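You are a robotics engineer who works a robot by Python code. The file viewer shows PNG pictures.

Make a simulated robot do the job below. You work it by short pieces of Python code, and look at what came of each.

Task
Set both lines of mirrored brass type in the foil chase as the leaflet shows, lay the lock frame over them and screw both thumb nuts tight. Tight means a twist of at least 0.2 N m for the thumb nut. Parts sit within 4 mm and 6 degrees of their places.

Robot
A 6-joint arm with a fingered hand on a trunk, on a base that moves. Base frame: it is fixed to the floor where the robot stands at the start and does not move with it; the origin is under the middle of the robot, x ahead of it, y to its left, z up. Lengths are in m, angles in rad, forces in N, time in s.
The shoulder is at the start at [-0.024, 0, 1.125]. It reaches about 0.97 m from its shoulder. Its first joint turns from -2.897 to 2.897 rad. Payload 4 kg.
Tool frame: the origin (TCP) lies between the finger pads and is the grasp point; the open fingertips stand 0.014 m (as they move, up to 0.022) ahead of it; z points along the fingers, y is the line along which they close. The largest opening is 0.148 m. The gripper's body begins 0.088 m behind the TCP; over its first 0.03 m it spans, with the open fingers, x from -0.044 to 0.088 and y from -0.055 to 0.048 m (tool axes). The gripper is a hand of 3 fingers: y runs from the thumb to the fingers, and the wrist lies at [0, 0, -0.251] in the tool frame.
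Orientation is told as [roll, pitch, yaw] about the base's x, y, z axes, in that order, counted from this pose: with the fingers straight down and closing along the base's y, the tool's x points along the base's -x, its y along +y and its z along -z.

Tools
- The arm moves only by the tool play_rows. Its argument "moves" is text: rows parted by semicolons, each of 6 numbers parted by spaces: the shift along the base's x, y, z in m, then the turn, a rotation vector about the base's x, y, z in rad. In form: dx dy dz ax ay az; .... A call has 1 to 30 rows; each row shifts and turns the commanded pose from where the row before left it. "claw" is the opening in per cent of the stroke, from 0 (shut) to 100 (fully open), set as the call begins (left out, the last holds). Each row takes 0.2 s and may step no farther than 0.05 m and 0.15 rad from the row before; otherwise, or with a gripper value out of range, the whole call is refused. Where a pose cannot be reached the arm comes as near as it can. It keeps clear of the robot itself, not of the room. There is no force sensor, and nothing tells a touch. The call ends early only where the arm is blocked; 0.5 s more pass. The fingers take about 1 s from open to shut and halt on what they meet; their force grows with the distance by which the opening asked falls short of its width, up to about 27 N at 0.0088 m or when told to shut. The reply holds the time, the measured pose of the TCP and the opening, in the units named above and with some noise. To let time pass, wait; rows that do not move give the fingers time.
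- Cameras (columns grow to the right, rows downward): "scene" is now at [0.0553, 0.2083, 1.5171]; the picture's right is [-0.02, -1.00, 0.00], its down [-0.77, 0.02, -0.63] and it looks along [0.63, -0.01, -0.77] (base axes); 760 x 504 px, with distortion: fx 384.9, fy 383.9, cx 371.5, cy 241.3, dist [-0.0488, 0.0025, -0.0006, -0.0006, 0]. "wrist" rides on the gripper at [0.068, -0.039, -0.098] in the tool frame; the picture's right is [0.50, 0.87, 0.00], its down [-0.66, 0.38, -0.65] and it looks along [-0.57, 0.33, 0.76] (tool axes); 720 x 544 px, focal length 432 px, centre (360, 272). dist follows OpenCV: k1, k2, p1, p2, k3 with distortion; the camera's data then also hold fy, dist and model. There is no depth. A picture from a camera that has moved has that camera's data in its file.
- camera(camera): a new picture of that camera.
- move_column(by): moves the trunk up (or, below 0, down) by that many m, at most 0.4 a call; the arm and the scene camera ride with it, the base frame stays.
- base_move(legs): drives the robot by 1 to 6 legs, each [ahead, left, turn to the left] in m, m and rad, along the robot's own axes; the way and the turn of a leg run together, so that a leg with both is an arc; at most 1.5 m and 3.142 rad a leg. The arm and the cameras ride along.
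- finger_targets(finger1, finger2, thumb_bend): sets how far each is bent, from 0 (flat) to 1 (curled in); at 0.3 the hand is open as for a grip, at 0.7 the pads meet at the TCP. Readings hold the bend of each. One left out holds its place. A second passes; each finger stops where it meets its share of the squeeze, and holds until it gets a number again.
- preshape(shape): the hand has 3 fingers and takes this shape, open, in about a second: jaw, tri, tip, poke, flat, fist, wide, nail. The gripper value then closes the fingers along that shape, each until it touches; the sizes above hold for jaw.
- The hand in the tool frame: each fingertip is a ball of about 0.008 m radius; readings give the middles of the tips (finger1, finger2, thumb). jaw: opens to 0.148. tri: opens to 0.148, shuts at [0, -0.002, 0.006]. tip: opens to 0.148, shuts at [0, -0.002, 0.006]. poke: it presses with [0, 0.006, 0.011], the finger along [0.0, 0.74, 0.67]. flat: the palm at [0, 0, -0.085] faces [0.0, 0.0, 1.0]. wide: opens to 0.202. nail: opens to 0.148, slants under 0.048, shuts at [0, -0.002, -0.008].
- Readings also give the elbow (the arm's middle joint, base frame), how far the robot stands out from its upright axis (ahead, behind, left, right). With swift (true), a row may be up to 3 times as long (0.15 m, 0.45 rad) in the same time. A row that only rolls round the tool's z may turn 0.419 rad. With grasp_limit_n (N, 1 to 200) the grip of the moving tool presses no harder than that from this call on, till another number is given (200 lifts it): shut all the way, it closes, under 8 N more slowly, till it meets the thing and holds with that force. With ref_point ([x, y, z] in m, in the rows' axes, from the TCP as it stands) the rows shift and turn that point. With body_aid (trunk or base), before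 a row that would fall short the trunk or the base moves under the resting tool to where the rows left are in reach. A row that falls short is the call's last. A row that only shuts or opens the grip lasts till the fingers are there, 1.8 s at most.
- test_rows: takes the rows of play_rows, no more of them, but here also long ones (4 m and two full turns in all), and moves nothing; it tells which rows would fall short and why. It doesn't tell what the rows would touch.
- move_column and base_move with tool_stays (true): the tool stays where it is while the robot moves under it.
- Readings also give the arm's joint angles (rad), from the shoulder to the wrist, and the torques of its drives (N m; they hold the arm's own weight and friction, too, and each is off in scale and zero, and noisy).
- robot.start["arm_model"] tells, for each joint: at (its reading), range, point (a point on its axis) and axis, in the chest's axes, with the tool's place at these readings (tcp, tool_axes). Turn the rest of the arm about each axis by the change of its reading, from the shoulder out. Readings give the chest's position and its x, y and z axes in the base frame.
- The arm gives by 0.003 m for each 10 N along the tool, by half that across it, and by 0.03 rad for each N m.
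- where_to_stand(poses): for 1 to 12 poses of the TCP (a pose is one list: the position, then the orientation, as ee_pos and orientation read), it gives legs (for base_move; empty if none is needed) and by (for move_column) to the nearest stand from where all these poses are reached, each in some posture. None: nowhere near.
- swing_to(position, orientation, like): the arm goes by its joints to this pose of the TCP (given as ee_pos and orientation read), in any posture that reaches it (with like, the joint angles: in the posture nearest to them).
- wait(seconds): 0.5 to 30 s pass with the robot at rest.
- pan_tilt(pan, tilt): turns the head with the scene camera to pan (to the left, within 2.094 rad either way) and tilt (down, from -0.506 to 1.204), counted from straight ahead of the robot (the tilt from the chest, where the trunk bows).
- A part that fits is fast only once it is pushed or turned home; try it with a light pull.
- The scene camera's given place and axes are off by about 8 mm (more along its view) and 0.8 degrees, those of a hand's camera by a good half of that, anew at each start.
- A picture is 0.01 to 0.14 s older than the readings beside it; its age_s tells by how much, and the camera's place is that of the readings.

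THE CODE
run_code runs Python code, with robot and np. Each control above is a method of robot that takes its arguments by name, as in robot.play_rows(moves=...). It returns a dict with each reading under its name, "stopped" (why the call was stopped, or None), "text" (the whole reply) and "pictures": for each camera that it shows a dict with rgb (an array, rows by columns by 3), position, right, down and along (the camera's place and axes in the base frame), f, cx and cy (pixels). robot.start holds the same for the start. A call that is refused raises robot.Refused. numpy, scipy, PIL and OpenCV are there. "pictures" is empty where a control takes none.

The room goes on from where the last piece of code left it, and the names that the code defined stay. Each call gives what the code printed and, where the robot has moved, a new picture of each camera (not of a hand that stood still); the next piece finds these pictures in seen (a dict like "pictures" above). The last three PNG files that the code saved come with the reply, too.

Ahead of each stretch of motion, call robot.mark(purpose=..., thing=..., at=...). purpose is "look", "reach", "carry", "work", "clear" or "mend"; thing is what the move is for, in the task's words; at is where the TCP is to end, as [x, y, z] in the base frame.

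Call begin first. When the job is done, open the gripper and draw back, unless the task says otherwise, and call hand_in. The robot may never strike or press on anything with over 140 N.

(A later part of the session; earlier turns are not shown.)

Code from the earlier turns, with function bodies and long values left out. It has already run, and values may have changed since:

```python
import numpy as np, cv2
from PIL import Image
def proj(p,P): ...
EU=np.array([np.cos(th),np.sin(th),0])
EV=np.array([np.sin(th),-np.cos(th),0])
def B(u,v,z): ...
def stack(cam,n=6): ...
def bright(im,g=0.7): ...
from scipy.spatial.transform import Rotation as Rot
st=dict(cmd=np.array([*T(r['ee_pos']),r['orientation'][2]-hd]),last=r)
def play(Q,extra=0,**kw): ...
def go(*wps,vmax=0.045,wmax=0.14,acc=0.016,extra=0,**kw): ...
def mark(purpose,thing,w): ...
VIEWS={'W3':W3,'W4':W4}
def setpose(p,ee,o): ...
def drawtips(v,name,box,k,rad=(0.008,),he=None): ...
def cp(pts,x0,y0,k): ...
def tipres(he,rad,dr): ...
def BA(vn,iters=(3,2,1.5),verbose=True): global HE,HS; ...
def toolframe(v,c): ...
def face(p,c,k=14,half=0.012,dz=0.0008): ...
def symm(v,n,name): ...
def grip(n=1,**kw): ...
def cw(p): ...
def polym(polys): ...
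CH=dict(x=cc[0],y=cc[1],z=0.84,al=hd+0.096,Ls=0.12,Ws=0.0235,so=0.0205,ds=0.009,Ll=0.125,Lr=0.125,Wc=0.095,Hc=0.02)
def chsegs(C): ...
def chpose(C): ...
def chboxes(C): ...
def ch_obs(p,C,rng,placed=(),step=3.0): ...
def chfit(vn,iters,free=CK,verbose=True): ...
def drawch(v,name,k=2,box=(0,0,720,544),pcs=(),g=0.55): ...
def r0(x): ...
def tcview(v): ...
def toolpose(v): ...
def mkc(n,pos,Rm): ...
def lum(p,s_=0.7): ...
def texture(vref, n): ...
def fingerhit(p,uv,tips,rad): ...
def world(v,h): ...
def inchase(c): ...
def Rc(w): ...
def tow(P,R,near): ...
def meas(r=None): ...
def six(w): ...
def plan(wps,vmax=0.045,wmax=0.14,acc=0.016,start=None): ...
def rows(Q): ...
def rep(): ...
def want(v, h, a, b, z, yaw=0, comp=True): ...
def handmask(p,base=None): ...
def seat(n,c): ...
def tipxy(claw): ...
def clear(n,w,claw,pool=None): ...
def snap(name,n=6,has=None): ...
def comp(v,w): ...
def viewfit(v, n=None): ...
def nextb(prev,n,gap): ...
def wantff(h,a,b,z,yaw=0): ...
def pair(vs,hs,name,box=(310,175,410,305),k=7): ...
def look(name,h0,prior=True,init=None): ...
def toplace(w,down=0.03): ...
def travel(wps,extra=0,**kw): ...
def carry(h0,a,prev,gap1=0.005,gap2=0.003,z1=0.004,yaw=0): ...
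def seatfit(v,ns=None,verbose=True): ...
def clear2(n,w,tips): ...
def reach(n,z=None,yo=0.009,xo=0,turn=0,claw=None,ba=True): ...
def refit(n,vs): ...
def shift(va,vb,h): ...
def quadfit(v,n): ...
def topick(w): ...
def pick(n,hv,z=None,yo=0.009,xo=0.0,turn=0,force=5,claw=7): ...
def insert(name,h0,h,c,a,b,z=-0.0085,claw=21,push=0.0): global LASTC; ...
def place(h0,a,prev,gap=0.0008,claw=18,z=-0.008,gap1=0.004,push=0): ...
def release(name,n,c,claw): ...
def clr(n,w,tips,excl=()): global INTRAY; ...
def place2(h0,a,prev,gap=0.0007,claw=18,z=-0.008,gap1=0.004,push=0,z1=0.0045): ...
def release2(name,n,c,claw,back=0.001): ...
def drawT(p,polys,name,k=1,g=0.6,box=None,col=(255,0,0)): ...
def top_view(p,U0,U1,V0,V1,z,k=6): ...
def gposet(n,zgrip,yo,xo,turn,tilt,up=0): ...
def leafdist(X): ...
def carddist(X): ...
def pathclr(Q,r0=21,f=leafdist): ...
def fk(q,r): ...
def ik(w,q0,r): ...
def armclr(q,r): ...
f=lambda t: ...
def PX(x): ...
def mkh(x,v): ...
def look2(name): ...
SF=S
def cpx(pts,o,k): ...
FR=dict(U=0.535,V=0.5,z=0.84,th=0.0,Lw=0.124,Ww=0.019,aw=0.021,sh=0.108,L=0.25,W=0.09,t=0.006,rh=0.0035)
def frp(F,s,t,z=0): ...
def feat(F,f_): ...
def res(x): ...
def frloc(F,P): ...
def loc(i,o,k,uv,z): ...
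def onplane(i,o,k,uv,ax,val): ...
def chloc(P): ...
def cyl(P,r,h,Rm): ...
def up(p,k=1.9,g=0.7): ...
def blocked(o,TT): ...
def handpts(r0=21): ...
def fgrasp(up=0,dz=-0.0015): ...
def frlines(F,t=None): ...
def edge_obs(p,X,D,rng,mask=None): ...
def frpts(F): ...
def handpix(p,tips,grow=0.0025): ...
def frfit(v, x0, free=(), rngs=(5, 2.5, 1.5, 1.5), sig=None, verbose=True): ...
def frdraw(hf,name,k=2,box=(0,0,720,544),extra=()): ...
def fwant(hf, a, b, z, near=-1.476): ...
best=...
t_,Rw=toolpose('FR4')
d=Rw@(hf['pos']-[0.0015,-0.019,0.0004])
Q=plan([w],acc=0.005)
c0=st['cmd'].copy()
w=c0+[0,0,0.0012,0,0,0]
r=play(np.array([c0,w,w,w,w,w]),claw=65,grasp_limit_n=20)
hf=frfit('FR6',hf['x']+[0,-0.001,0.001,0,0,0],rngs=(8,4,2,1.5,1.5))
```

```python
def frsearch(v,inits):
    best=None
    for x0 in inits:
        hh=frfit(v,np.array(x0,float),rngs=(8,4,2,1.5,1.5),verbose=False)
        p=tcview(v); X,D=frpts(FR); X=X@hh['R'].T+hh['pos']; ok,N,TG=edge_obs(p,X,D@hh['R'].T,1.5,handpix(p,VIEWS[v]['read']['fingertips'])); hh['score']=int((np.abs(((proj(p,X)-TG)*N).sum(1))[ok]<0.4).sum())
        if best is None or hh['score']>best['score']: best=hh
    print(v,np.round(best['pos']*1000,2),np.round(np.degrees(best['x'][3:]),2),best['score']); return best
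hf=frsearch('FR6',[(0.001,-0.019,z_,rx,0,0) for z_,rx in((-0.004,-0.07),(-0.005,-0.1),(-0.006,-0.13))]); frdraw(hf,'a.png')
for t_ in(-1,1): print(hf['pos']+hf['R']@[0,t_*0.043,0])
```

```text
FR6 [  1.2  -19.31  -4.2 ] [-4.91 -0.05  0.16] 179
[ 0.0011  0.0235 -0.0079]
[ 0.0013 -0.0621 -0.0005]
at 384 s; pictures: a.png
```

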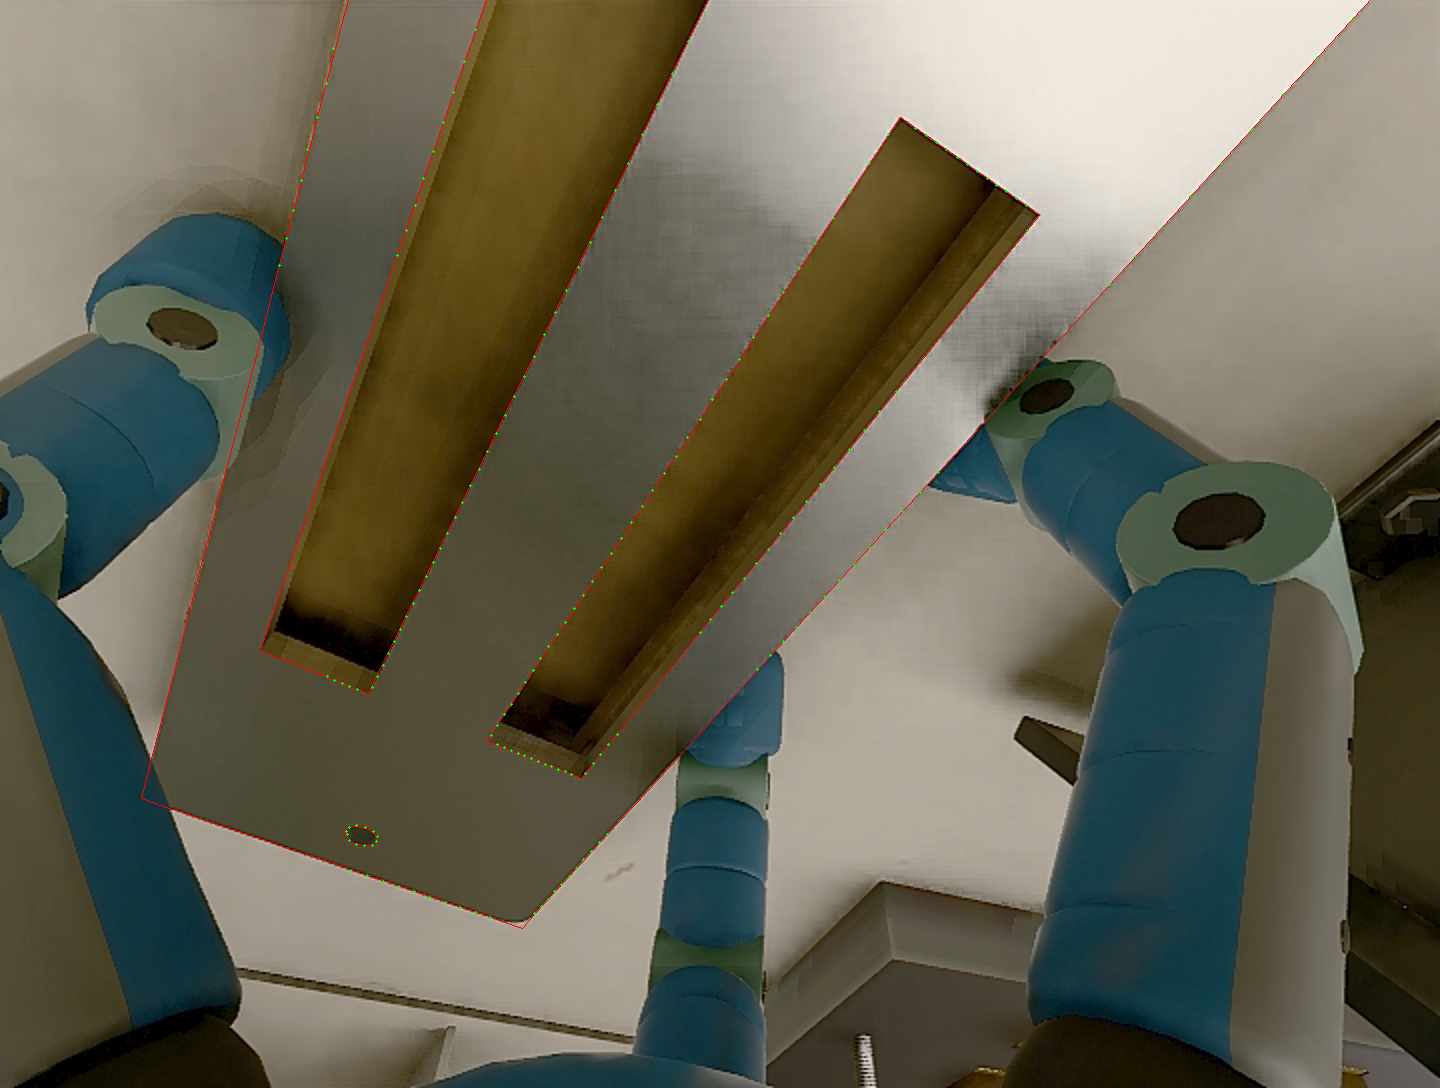

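```python
def fwant(hf,a,b,z,near=-1.476,tilt=0.0):
    # tool pose: middle of the frame's underside at (a,b,z) of the chase; tilt raises the far (finger) side
    cp_,Rch=chpose(CH); Rf=np.stack([Rch[:,1],-Rch[:,0],Rch[:,2]],1)@Rot.from_rotvec([-tilt,0,0]).as_matrix(); Rw=Rf@hf['R'].T
    return tow(cp_+Rch@[a,b,z]-Rw@(hf['pos']+hf['R']@[0,0,-FR['t']]),Rw,near)
print(fwant(hf,0,0,0.0125,tilt=0.0857))
mark('carry','lock frame',fwant(hf,0,0,0.0125,tilt=0.0857))
go(st['cmd']+[0,0,0.012,0,0,0],acc=0.005,extra=1); print(st['last']['joint torques'])
snap('FR7',has=[]); hf=frsearch('FR7',[hf['x'],hf['x']+[0,0,-0.002,0.03,0,0],hf['x']+[0,0,0.002,-0.03,0,0]]); frdraw(hf,'a.png')
```

```text
[ 0.2696  0.3355  0.8546 -1.4733  0.0004 -0.0007]
t 385.5 at [ 0.5101  0.4587  0.8489 -3.1874] err mm [ 1.2  1.  -0.7] mrad [ 0. -0.  1.] w 0.0961 q7 1.59 tips [[44.2, 30.2, 7.2], [-44.8, 30.7, 5.7], [0.1, -65.8, 6.4]]
[0.6, -27.13, 0.31, -8.69, -0.09, 0.05, 0.08]
FR7 [  1.37 -18.38  -3.95] [-5.7  -0.11 -0.07] 186
at 385 s; pictures: scene, wrist, a.png
```

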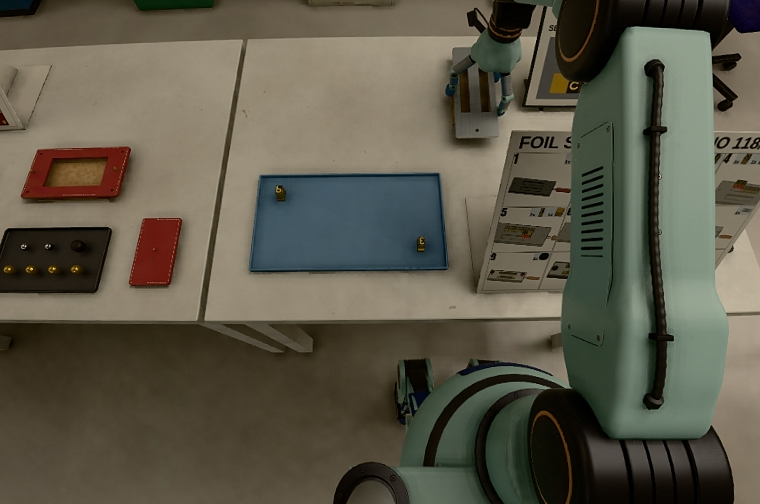

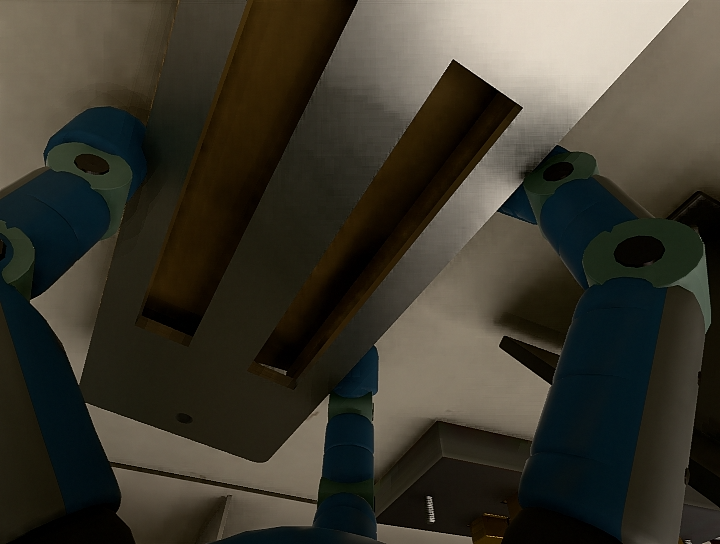

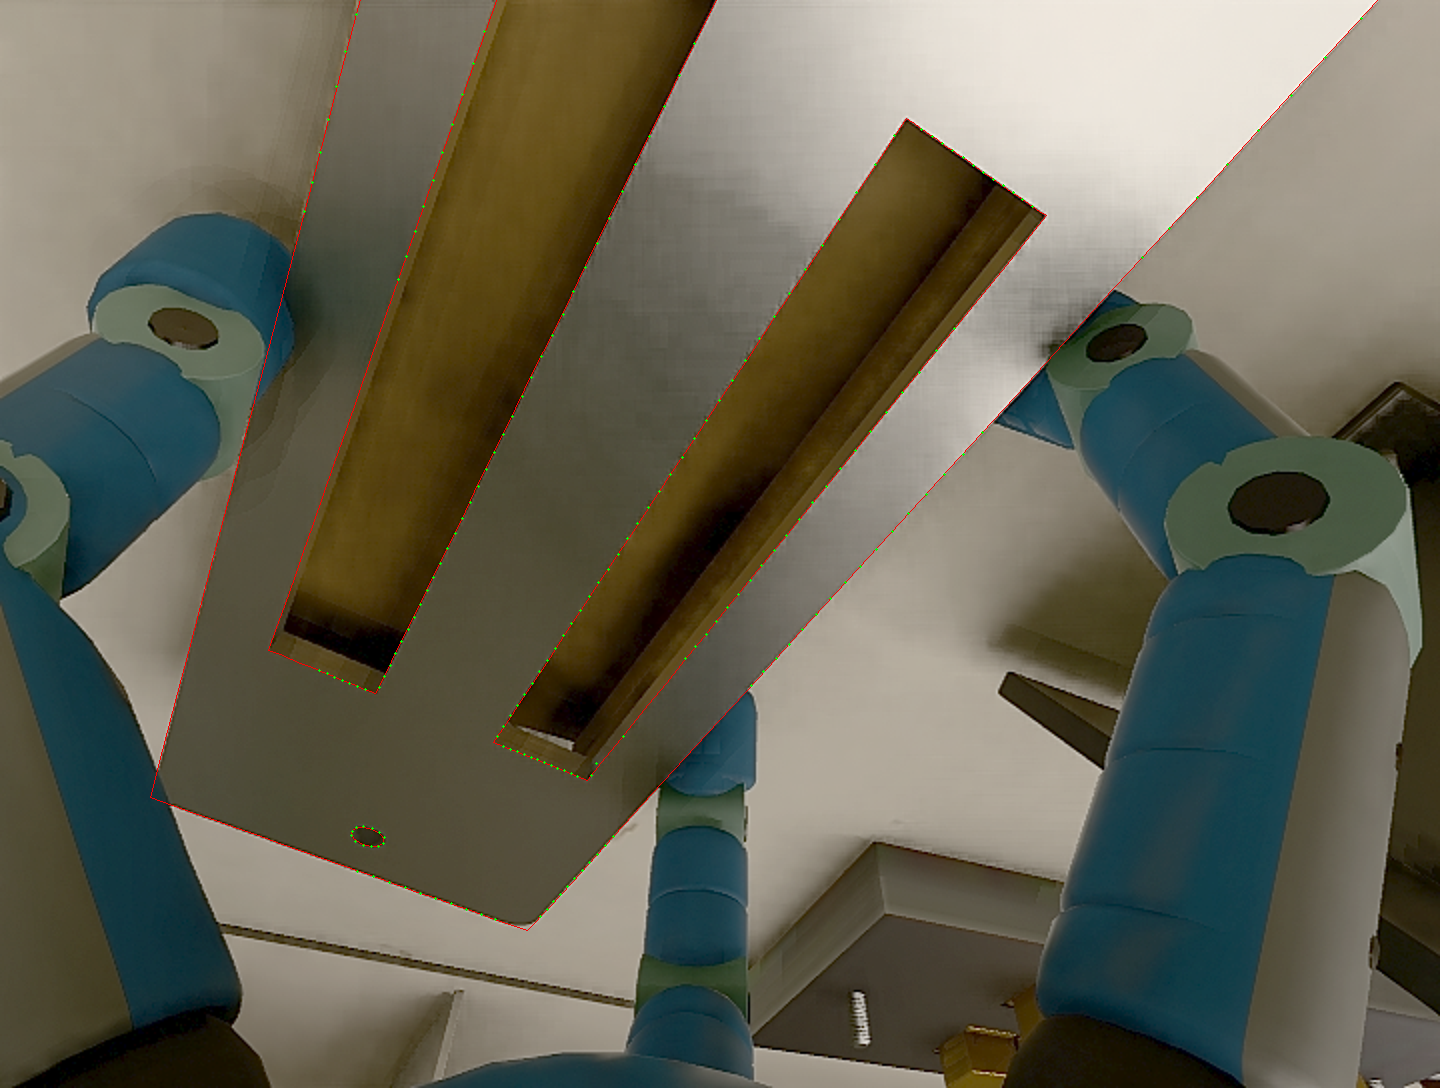

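```python
S=stack('scene',8); a=[Image.fromarray(bright(s['rgb'][30:160,430:530],0.7)).resize((700,910),Image.LANCZOS) for s in(SF,S)]
Image.fromarray(np.hstack([np.array(x) for x in a])).save('a.png')
a=[np.array(drawT(tcview(v),[],None,2,0.4,(120,0,560,470))) for v in('FR6','FR7')]; Image.fromarray(np.hstack(a)).save('b.png')
for v in('FR2','FR3','FR4','FR5','FR6','FR7'): print(v,VIEWS[v]['read']['joint torques'],VIEWS[v]['read']['ee_pos'])
```

```text
FR2 [0.94, -26.37, 0.38, -7.24, -0.09, -0.02, 0.06] [0.9885, -0.0138, 0.8409]
FR3 [0.29, -25.8, 0.33, -7.4, -0.07, -0.03, 0.1] [0.9884, -0.014, 0.8413]
FR4 [0.78, -24.12, 0.19, -6.86, -0.22, 0.09, 0.12] [0.9894, -0.0152, 0.8509]
FR5 [0.83, -25.94, 0.21, -7.89, -0.15, 0.08, 0.07] [0.9891, -0.016, 0.8372]
FR6 [-0.05, -26.46, 0.36, -8.07, -0.12, 0.08, 0.12] [0.9893, -0.0144, 0.8372]
FR7 [0.6, -27.13, 0.31, -8.69, -0.09, 0.05, 0.08] [0.9894, -0.0142, 0.8489]
at 385 s; pictures: a.png, b.png
```

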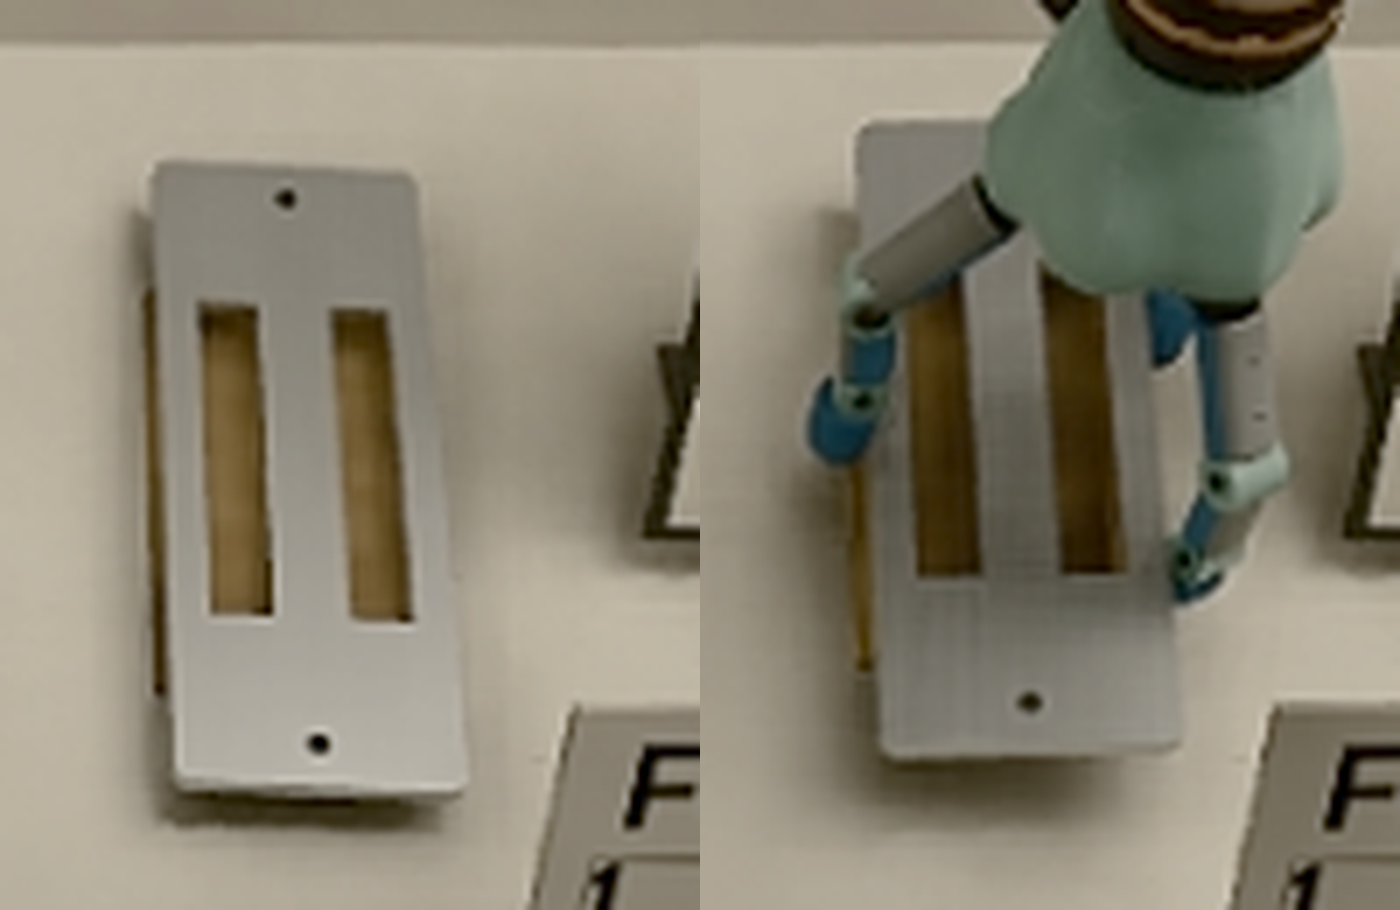

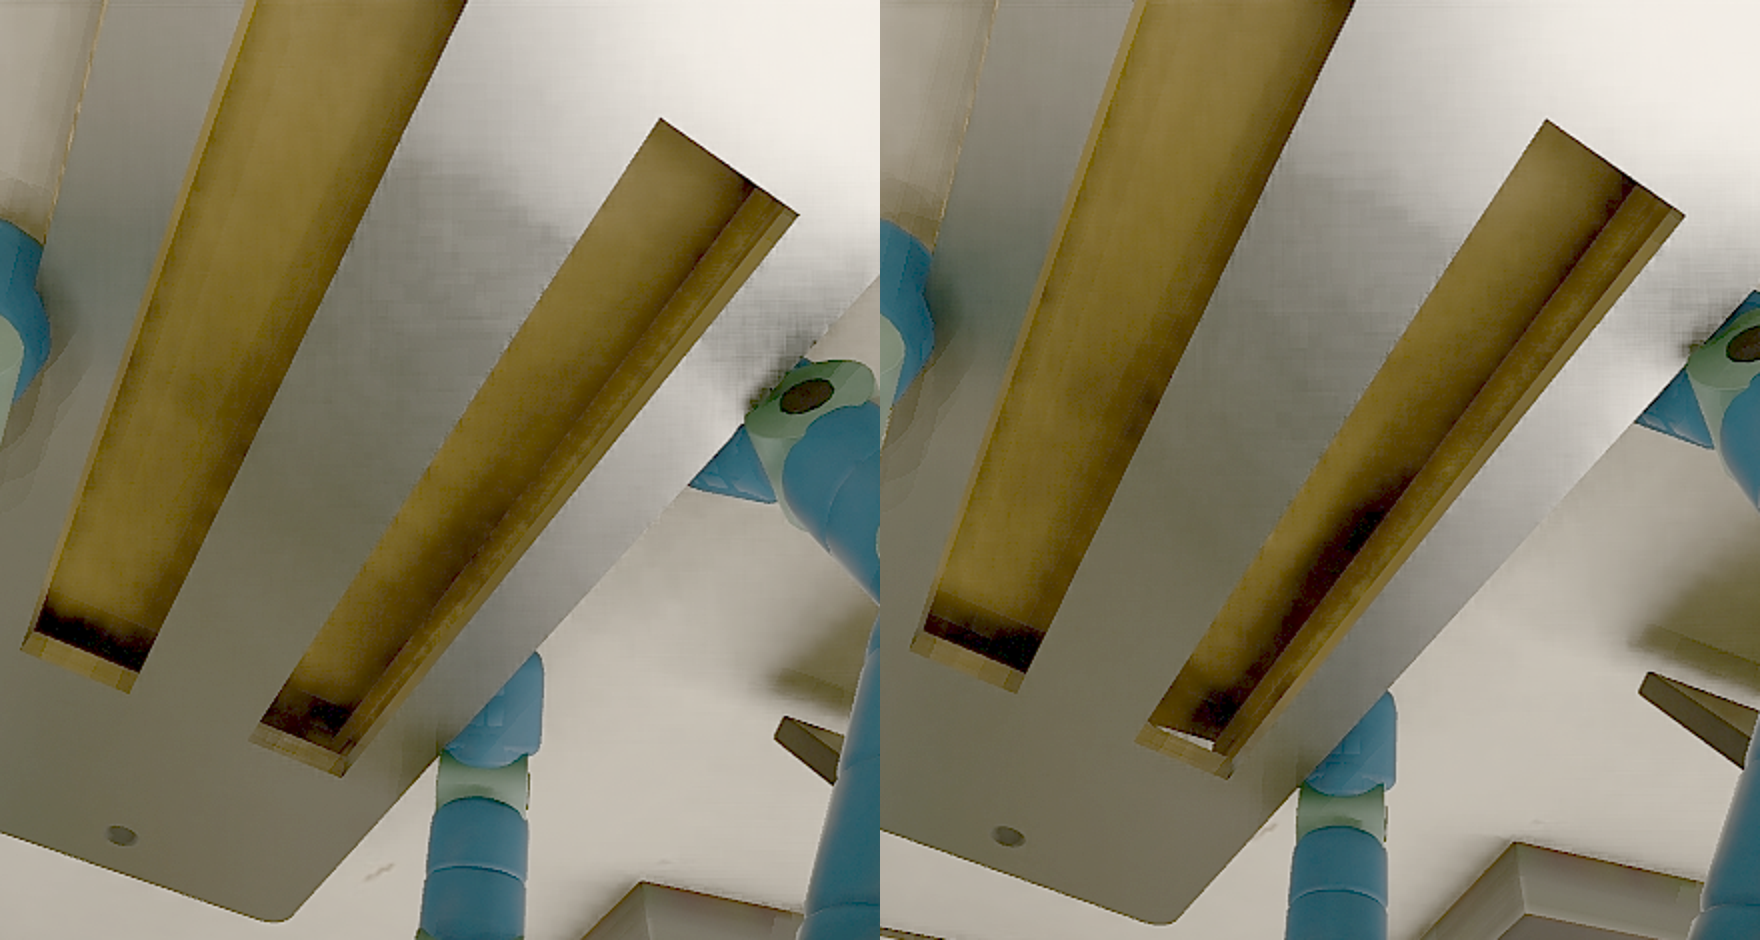

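```python
w=st['cmd']-[0,0,0.0125,0,0,0]; mark('mend','lock frame',w)
go(w,acc=0.005)
c0=st['cmd'].copy(); Rw=Rc(c0); d=Rw@[0,0.002,-0.0036]; w=c0+[d@EU,d@EV,d[2],0,0,0]
play(np.array([c0,c0,c0,c0+(w-c0)*0.5,w]),claw=97); rep()
snap('FR8',has=[]); hf=frsearch('FR8',[(0.001,y_,0.003,0,0,0) for y_ in(-0.024,-0.021,-0.018)]); frdraw(hf,'a.png')
```

```text
t 386.6 at [ 0.5088  0.4594  0.8389 -3.1874] err mm [-0.1  1.7  1.8] mrad [ 0.  0. -1.] w 0.0961 q7 1.588 tips [[44.7, 29.4, 6.0], [-44.5, 29.4, 5.6], [0.1, -65.8, 6.4]]
t 388.7 at [ 0.5071  0.4595  0.8425 -3.1874] err mm [0.2 1.9 1.8] mrad [ 0. -0.  1.] w 0.1438 q7 1.585 tips [[68.7, 40.2, 6.3], [-69.7, 40.5, 5.7], [-0.1, -79.8, 5.8]]
FR8 [  1.17 -21.79   3.99] [-0.2  -0.07  0.05] 246
at 389 s; pictures: scene, wrist, a.png
```

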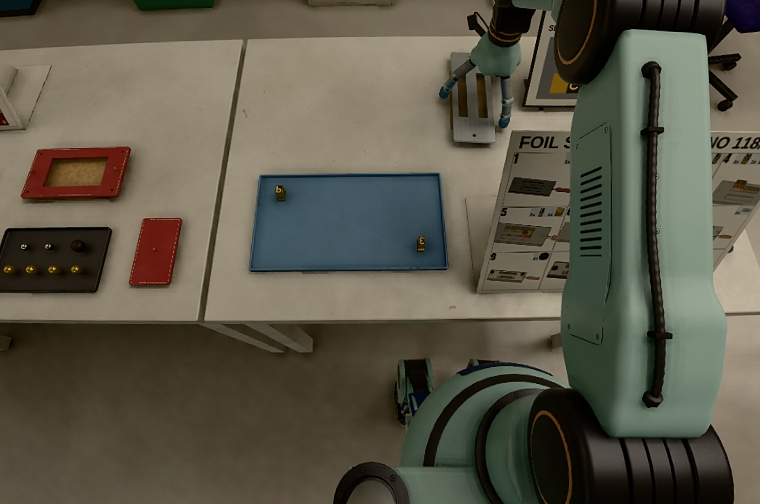

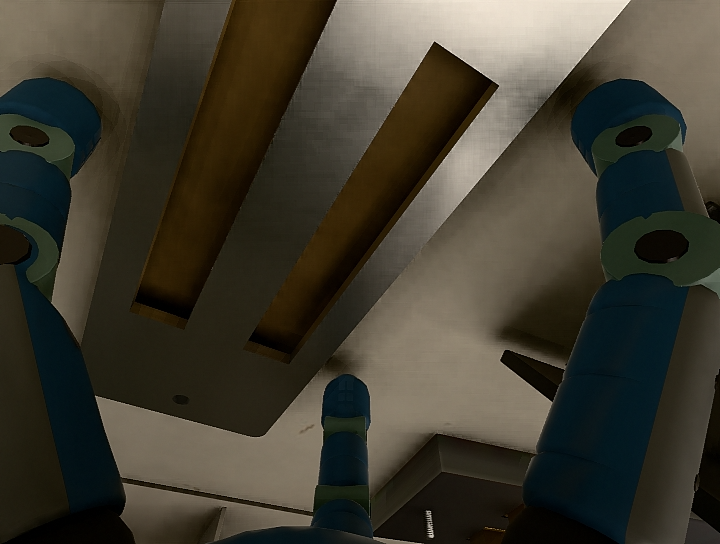

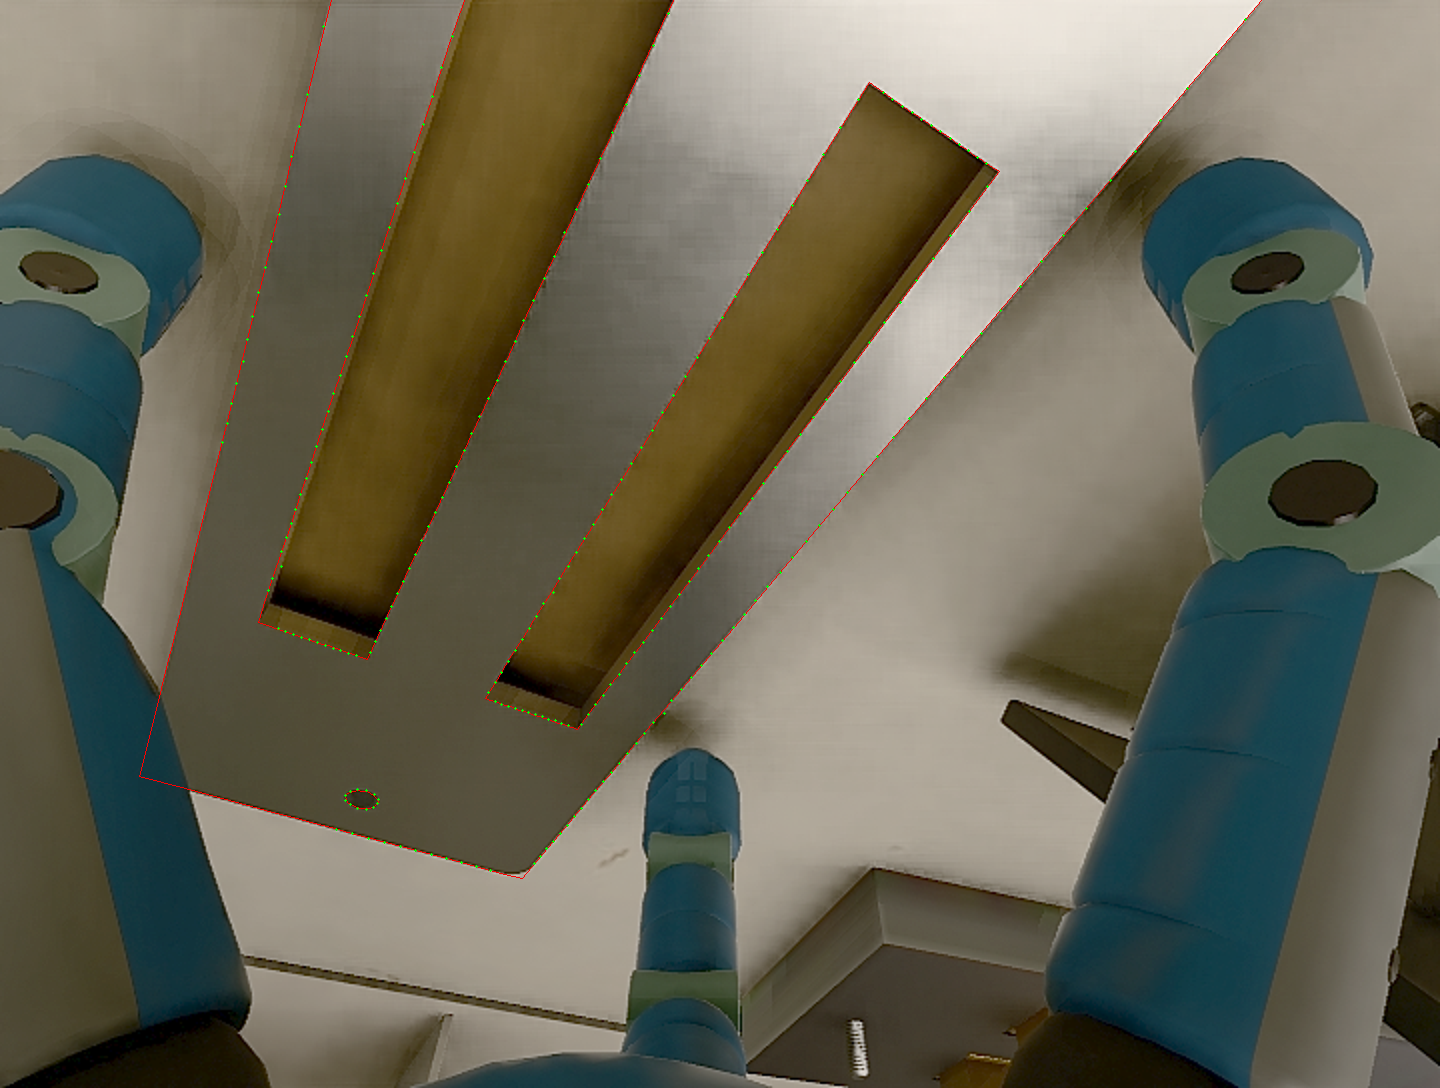

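```python
go(st['cmd']-[0,0,0.0013,0,0,0])
snap('FR9',3,has=[]); hf=frfit('FR9',hf['x']-[0,0,0.0012,0,0,0],rngs=(4,2,1.5))
if 0.0021<hf['pos'][2]<0.0036:
    r=grip(claw=0,grasp_limit_n=15); print(r['joint torques'])
    snap('FR10',has=[]); hf=frsearch('FR10',[hf['x'],hf['x']+[0,-0.003,0,0,0,0],hf['x']+[0,0,-0.003,-0.07,0,0]]); frdraw(hf,'a.png')
```

```text
t 389.3 at [ 0.5072  0.4594  0.8393 -3.1874] err mm [ 0.3  1.8 -0.1] mrad [ 0. -0.  1.] w 0.1438 q7 1.585 tips [[68.7, 40.2, 6.3], [-69.7, 40.5, 5.7], [-0.1, -79.8, 5.8]]
FR9 frame in tool [  1.27 -21.82   2.28] deg [-0.19 -0.05  0.06] {} n 260 mad 0.09
t 391.4 at [ 0.5075  0.4595  0.8393 -3.1874] err mm [ 0.6  1.9 -0.1] mrad [ 0. -0.  1.] w 0.0969 q7 1.587 tips [[41.8, 27.4, 5.6], [-42.2, 28.5, 5.7], [0.1, -69.4, 5.6]]
tips [[0.0418, 0.0274, 0.0056], [-0.0422, 0.0285, 0.0057], [0.0001, -0.0694, 0.0056]] [0.47, 0.47, 0.39] None
[0.61, -26.06, 0.22, -7.54, -0.2, 0.02, 0.11]
FR10 [  1.36 -21.05   2.18] [-0.14 -0.05  0.07] 197
at 391 s; pictures: scene, wrist, a.png
```

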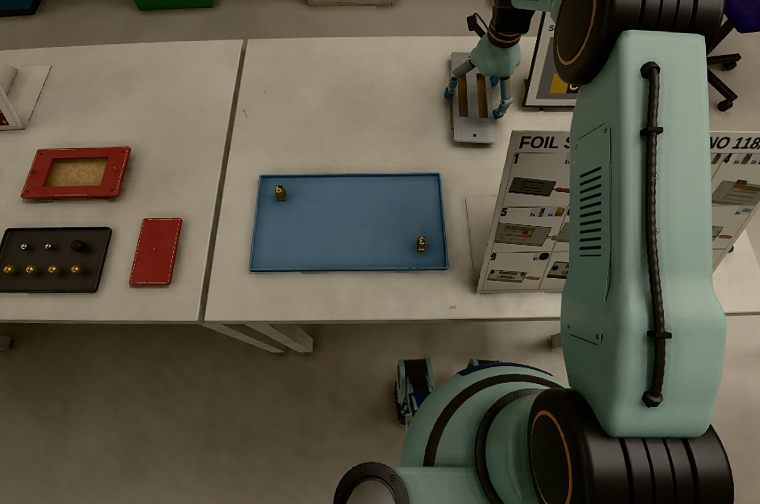

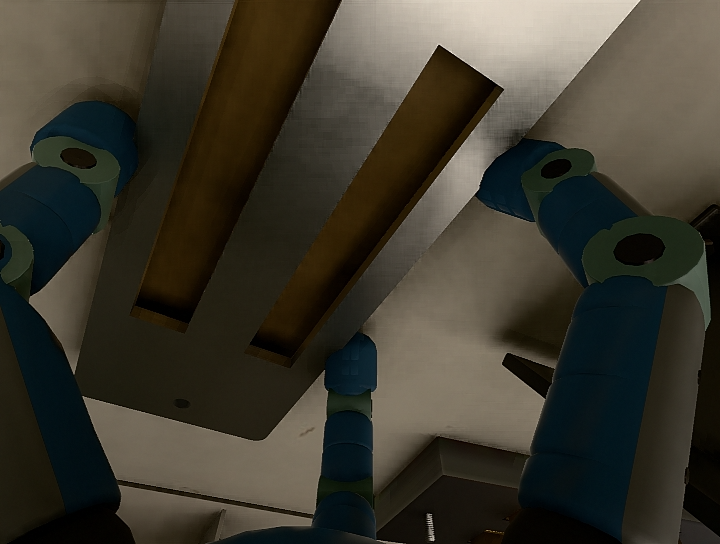

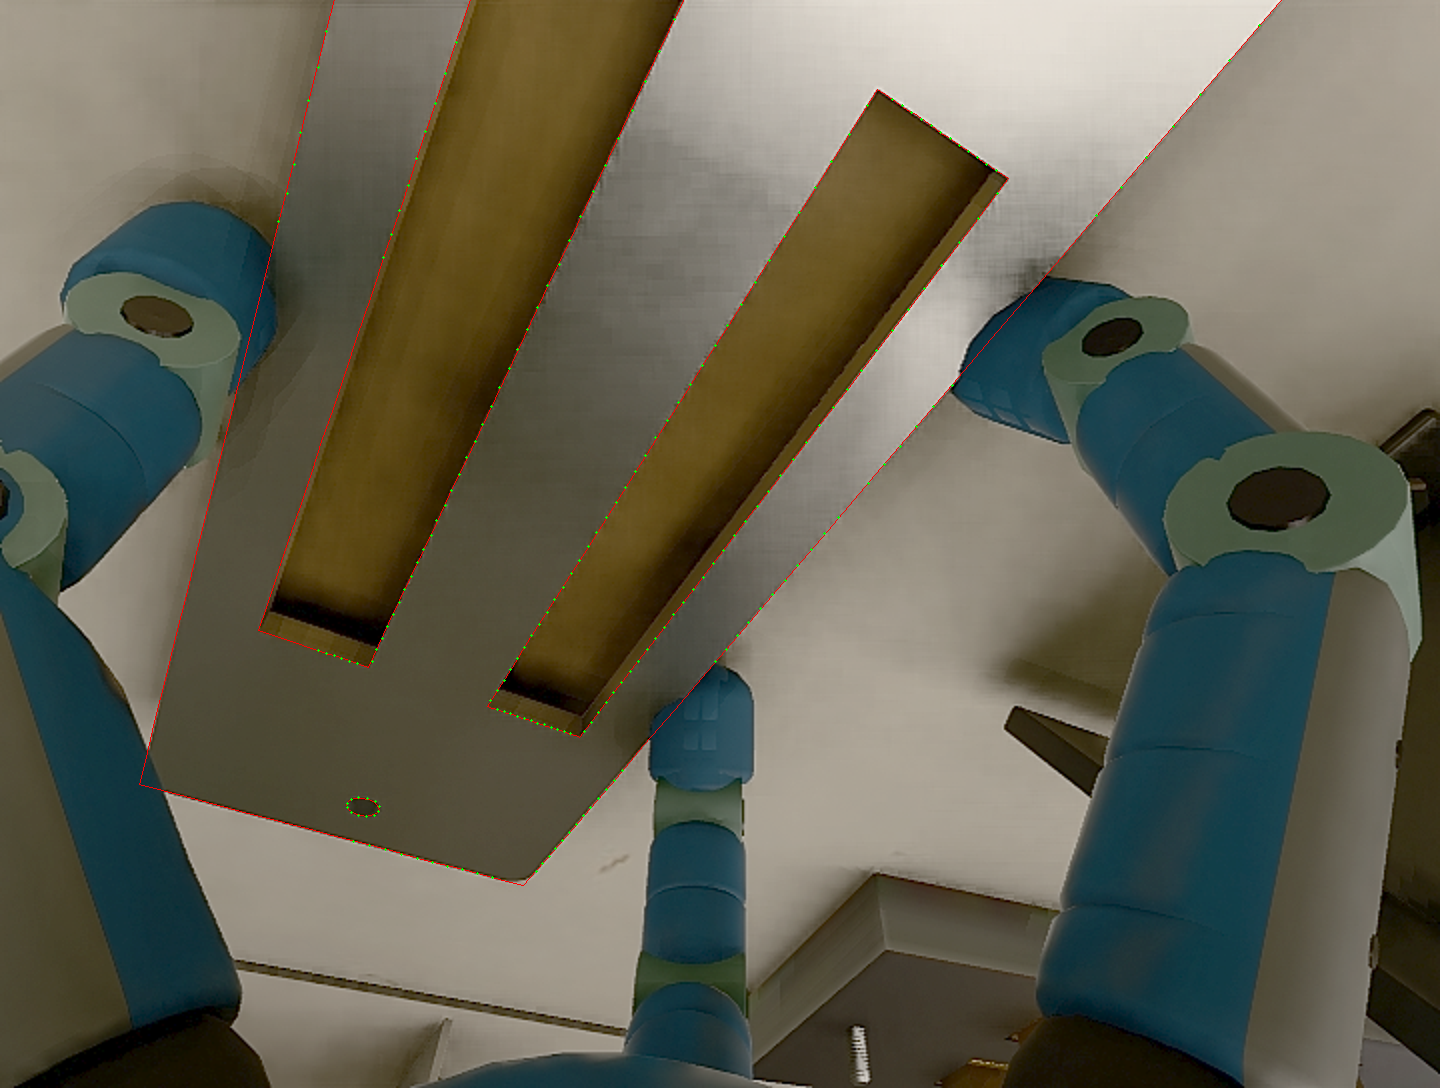

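```python
mark('carry','lock frame',fwant(hf,0,0,0.007))
go(st['cmd']+[0,0,0.015,0,0,0],acc=0.005,extra=1); print(st['last']['joint torques'])
snap('FR11',has=[]); hf=frsearch('FR11',[hf['x'],hf['x']+[0,0,0.015,0,0,0],hf['x']+[0,0,-0.003,-0.07,0,0]]); frdraw(hf,'a.png')
```

```text
t 392.6 at [ 0.5068  0.4589  0.856  -3.1874] err mm [-0.1  1.3  1.6] mrad [ 0. -0.  1.] w 0.0867 q7 1.587 tips [[34.7, 27.4, 4.8], [-34.4, 27.9, 5.2], [0.3, -69.2, 4.9]]
[0.2, -26.65, 0.15, -8.73, -0.04, 0.14, 0.13]
FR11 [  1.47 -20.97   2.27] [ 0.06  0.07 -0.  ] 186
at 393 s; pictures: scene, wrist, a.png
```

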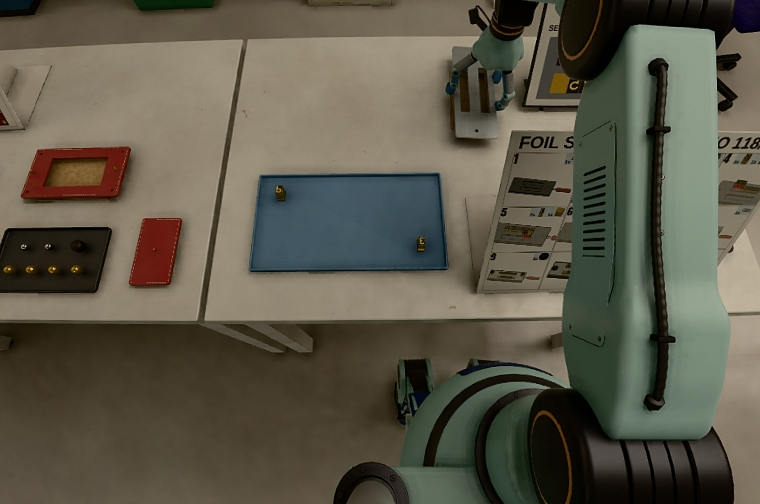

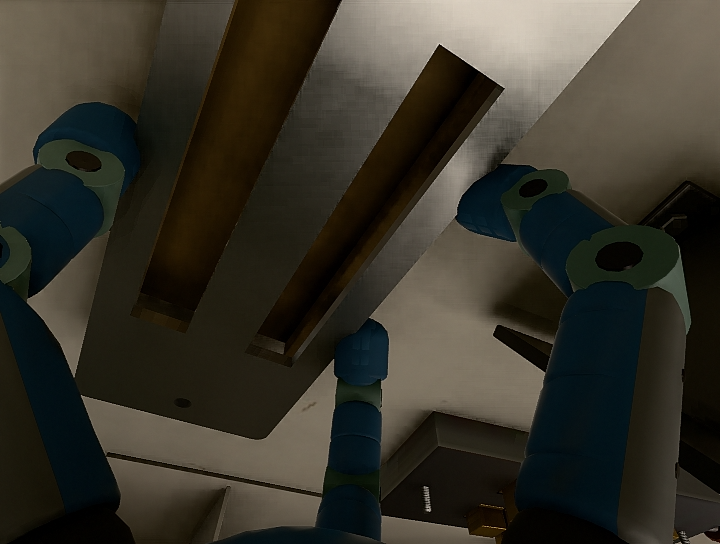

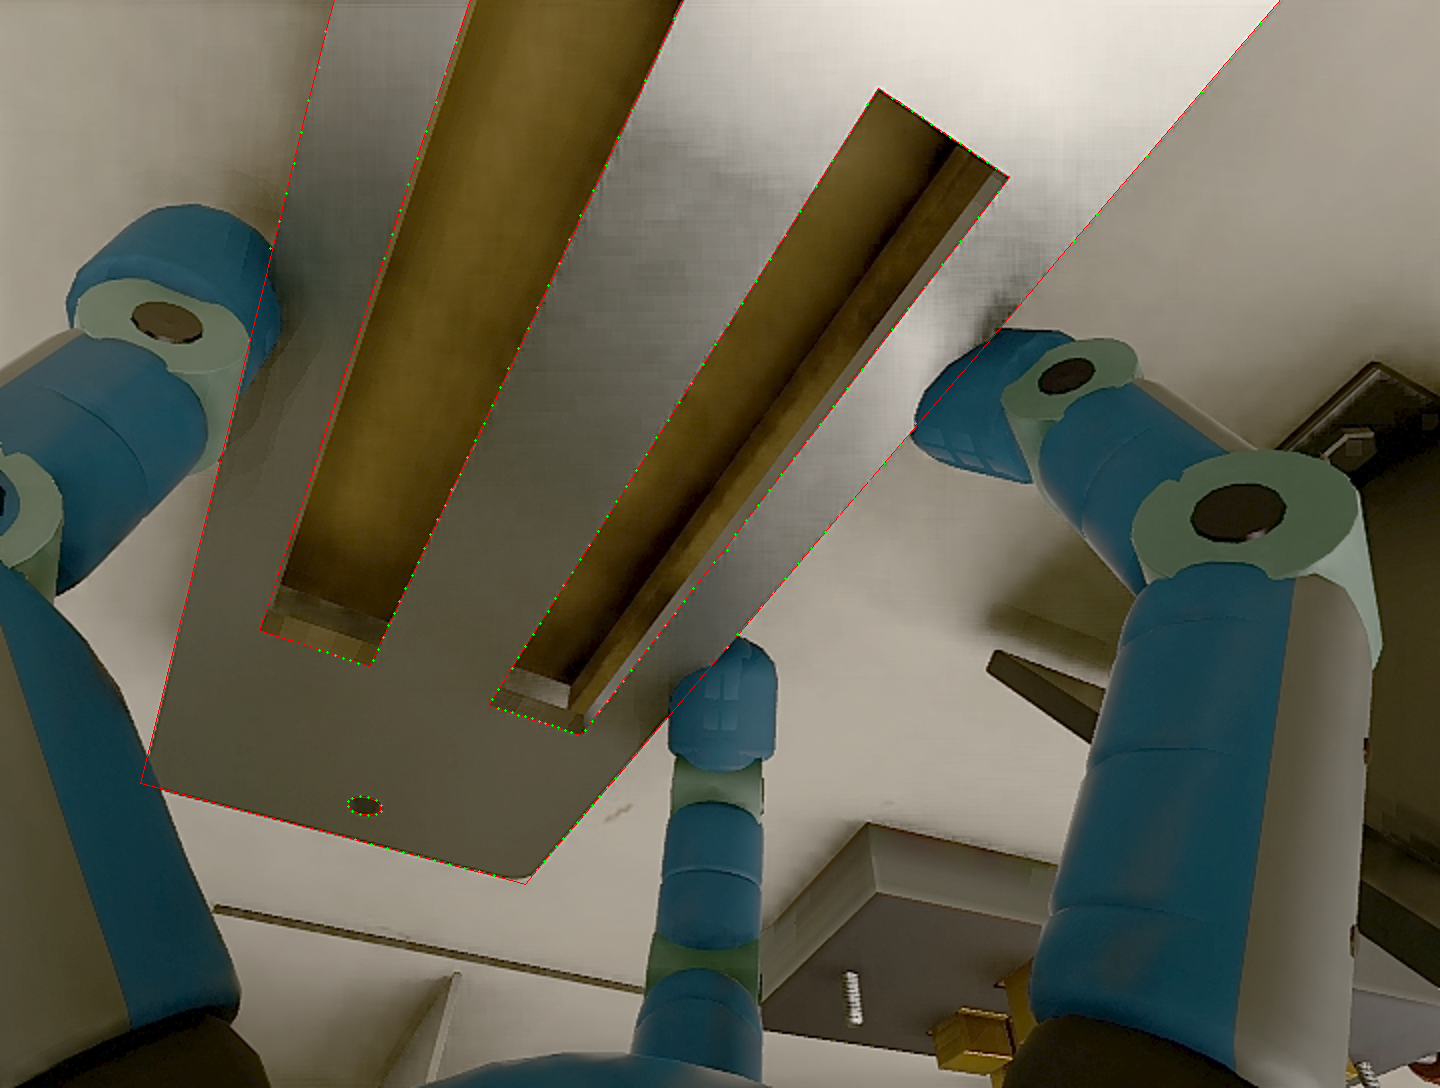

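```python
w=fwant(hf,0,0,0.023); 
t0,R0_=toolpose('Qb5'); e=tow(t0,R0_,-3.05)-VIEWS['Qb5']['cmd']; print(e); w=w-e*[1,1,0,0,0,0]; print(w)
c=st['cmd']
wps=[(c[0],c[1]-0.004,0.878,c[3]+0.03),(0.495,0.395,0.895,-2.35),(0.41,0.348,0.895,-1.6),(w[0]+0.02,w[1]+0.001,0.887,w[3],w[4],w[5]),w]
Q=plan(wps,acc=0.008,vmax=0.035,wmax=0.12)
def frclr(Q,f):
    X,_=frpts(FR); X=X@hf['R'].T+hf['pos']; return min(round(float(f(B(*q[:3])+X[::4]@Rc(q).T).min()*1000),1) for q in Q)
print(len(Q),min(pathclr(Q,68)),min(pathclr(Q,68,carddist)),frclr(Q,leafdist),frclr(Q,carddist)); print(np.round(Q[:,:4],3))
t=robot.test_rows(moves='; '.join(rows(Q)))['text']; print(t)
if t.startswith('every row') and len(Q)<=30:
    play(Q,1); rep(); snap('FR12',has=[]); hf=frfit('FR12',hf['x'],rngs=(4,2,1.5,1.5)); frdraw(hf,'a.png')
```

```text
[ 0.0004  0.0009 -0.0008  0.0003 -0.0039 -0.0003]
[ 0.2691  0.3367  0.8716 -1.4762 -0.0015  0.0004]
24 (np.float64(99.7), 28) (np.float64(51.9), 4) 164.7 74.1
[[ 0.507  0.458  0.854 -3.188]
 [ 0.507  0.457  0.859 -3.183]
 [ 0.507  0.455  0.871 -3.172]
 [ 0.507  0.449  0.882 -3.116]
 [ 0.506  0.441  0.886 -3.022]
 [ 0.505  0.433  0.89  -2.908]
 [ 0.503  0.425  0.892 -2.793]
 [ 0.502  0.417  0.893 -2.679]
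 [ 0.5    0.409  0.894 -2.565]
 [ 0.497  0.402  0.895 -2.451]
 [ 0.495  0.394  0.895 -2.337]
 [ 0.49   0.387  0.895 -2.223]
 [ 0.483  0.38   0.895 -2.109]
 [ 0.473  0.373  0.895 -1.995]
 [ 0.461  0.366  0.895 -1.88 ]
 [ 0.446  0.359  0.895 -1.766]
 [ 0.425  0.352  0.895 -1.652]
 [ 0.393  0.345  0.895 -1.567]
 [ 0.36   0.342  0.894 -1.522]
 [ 0.327  0.34   0.891 -1.492]
 [ 0.3    0.338  0.889 -1.478]
 [ 0.281  0.337  0.883 -1.476]
 [ 0.272  0.337  0.875 -1.476]
 [ 0.269  0.337  0.872 -1.476]]
every row is in reach
fingertips at the last pose, as now bent (base frame): [[0.765, -0.016, 0.867], [0.706, -0.052, 0.867], [0.684, 0.048, 0.867]]
t 397.5 at [ 0.2706  0.3376  0.8703 -1.4782] err mm [ 1.5  0.9 -1.3] mrad [-2.  1.  4.] w 0.086 q7 -0.592 tips [[32.1, 27.5, 4.6], [-33.5, 28.3, 4.8], [0.3, -69.2, 4.9]]
FR12 frame in tool [  1.25 -20.84   2.42] deg [ 0.38 -0.26  0.27] {} n 196 mad 0.11
at 398 s; pictures: scene, wrist, a.png
```

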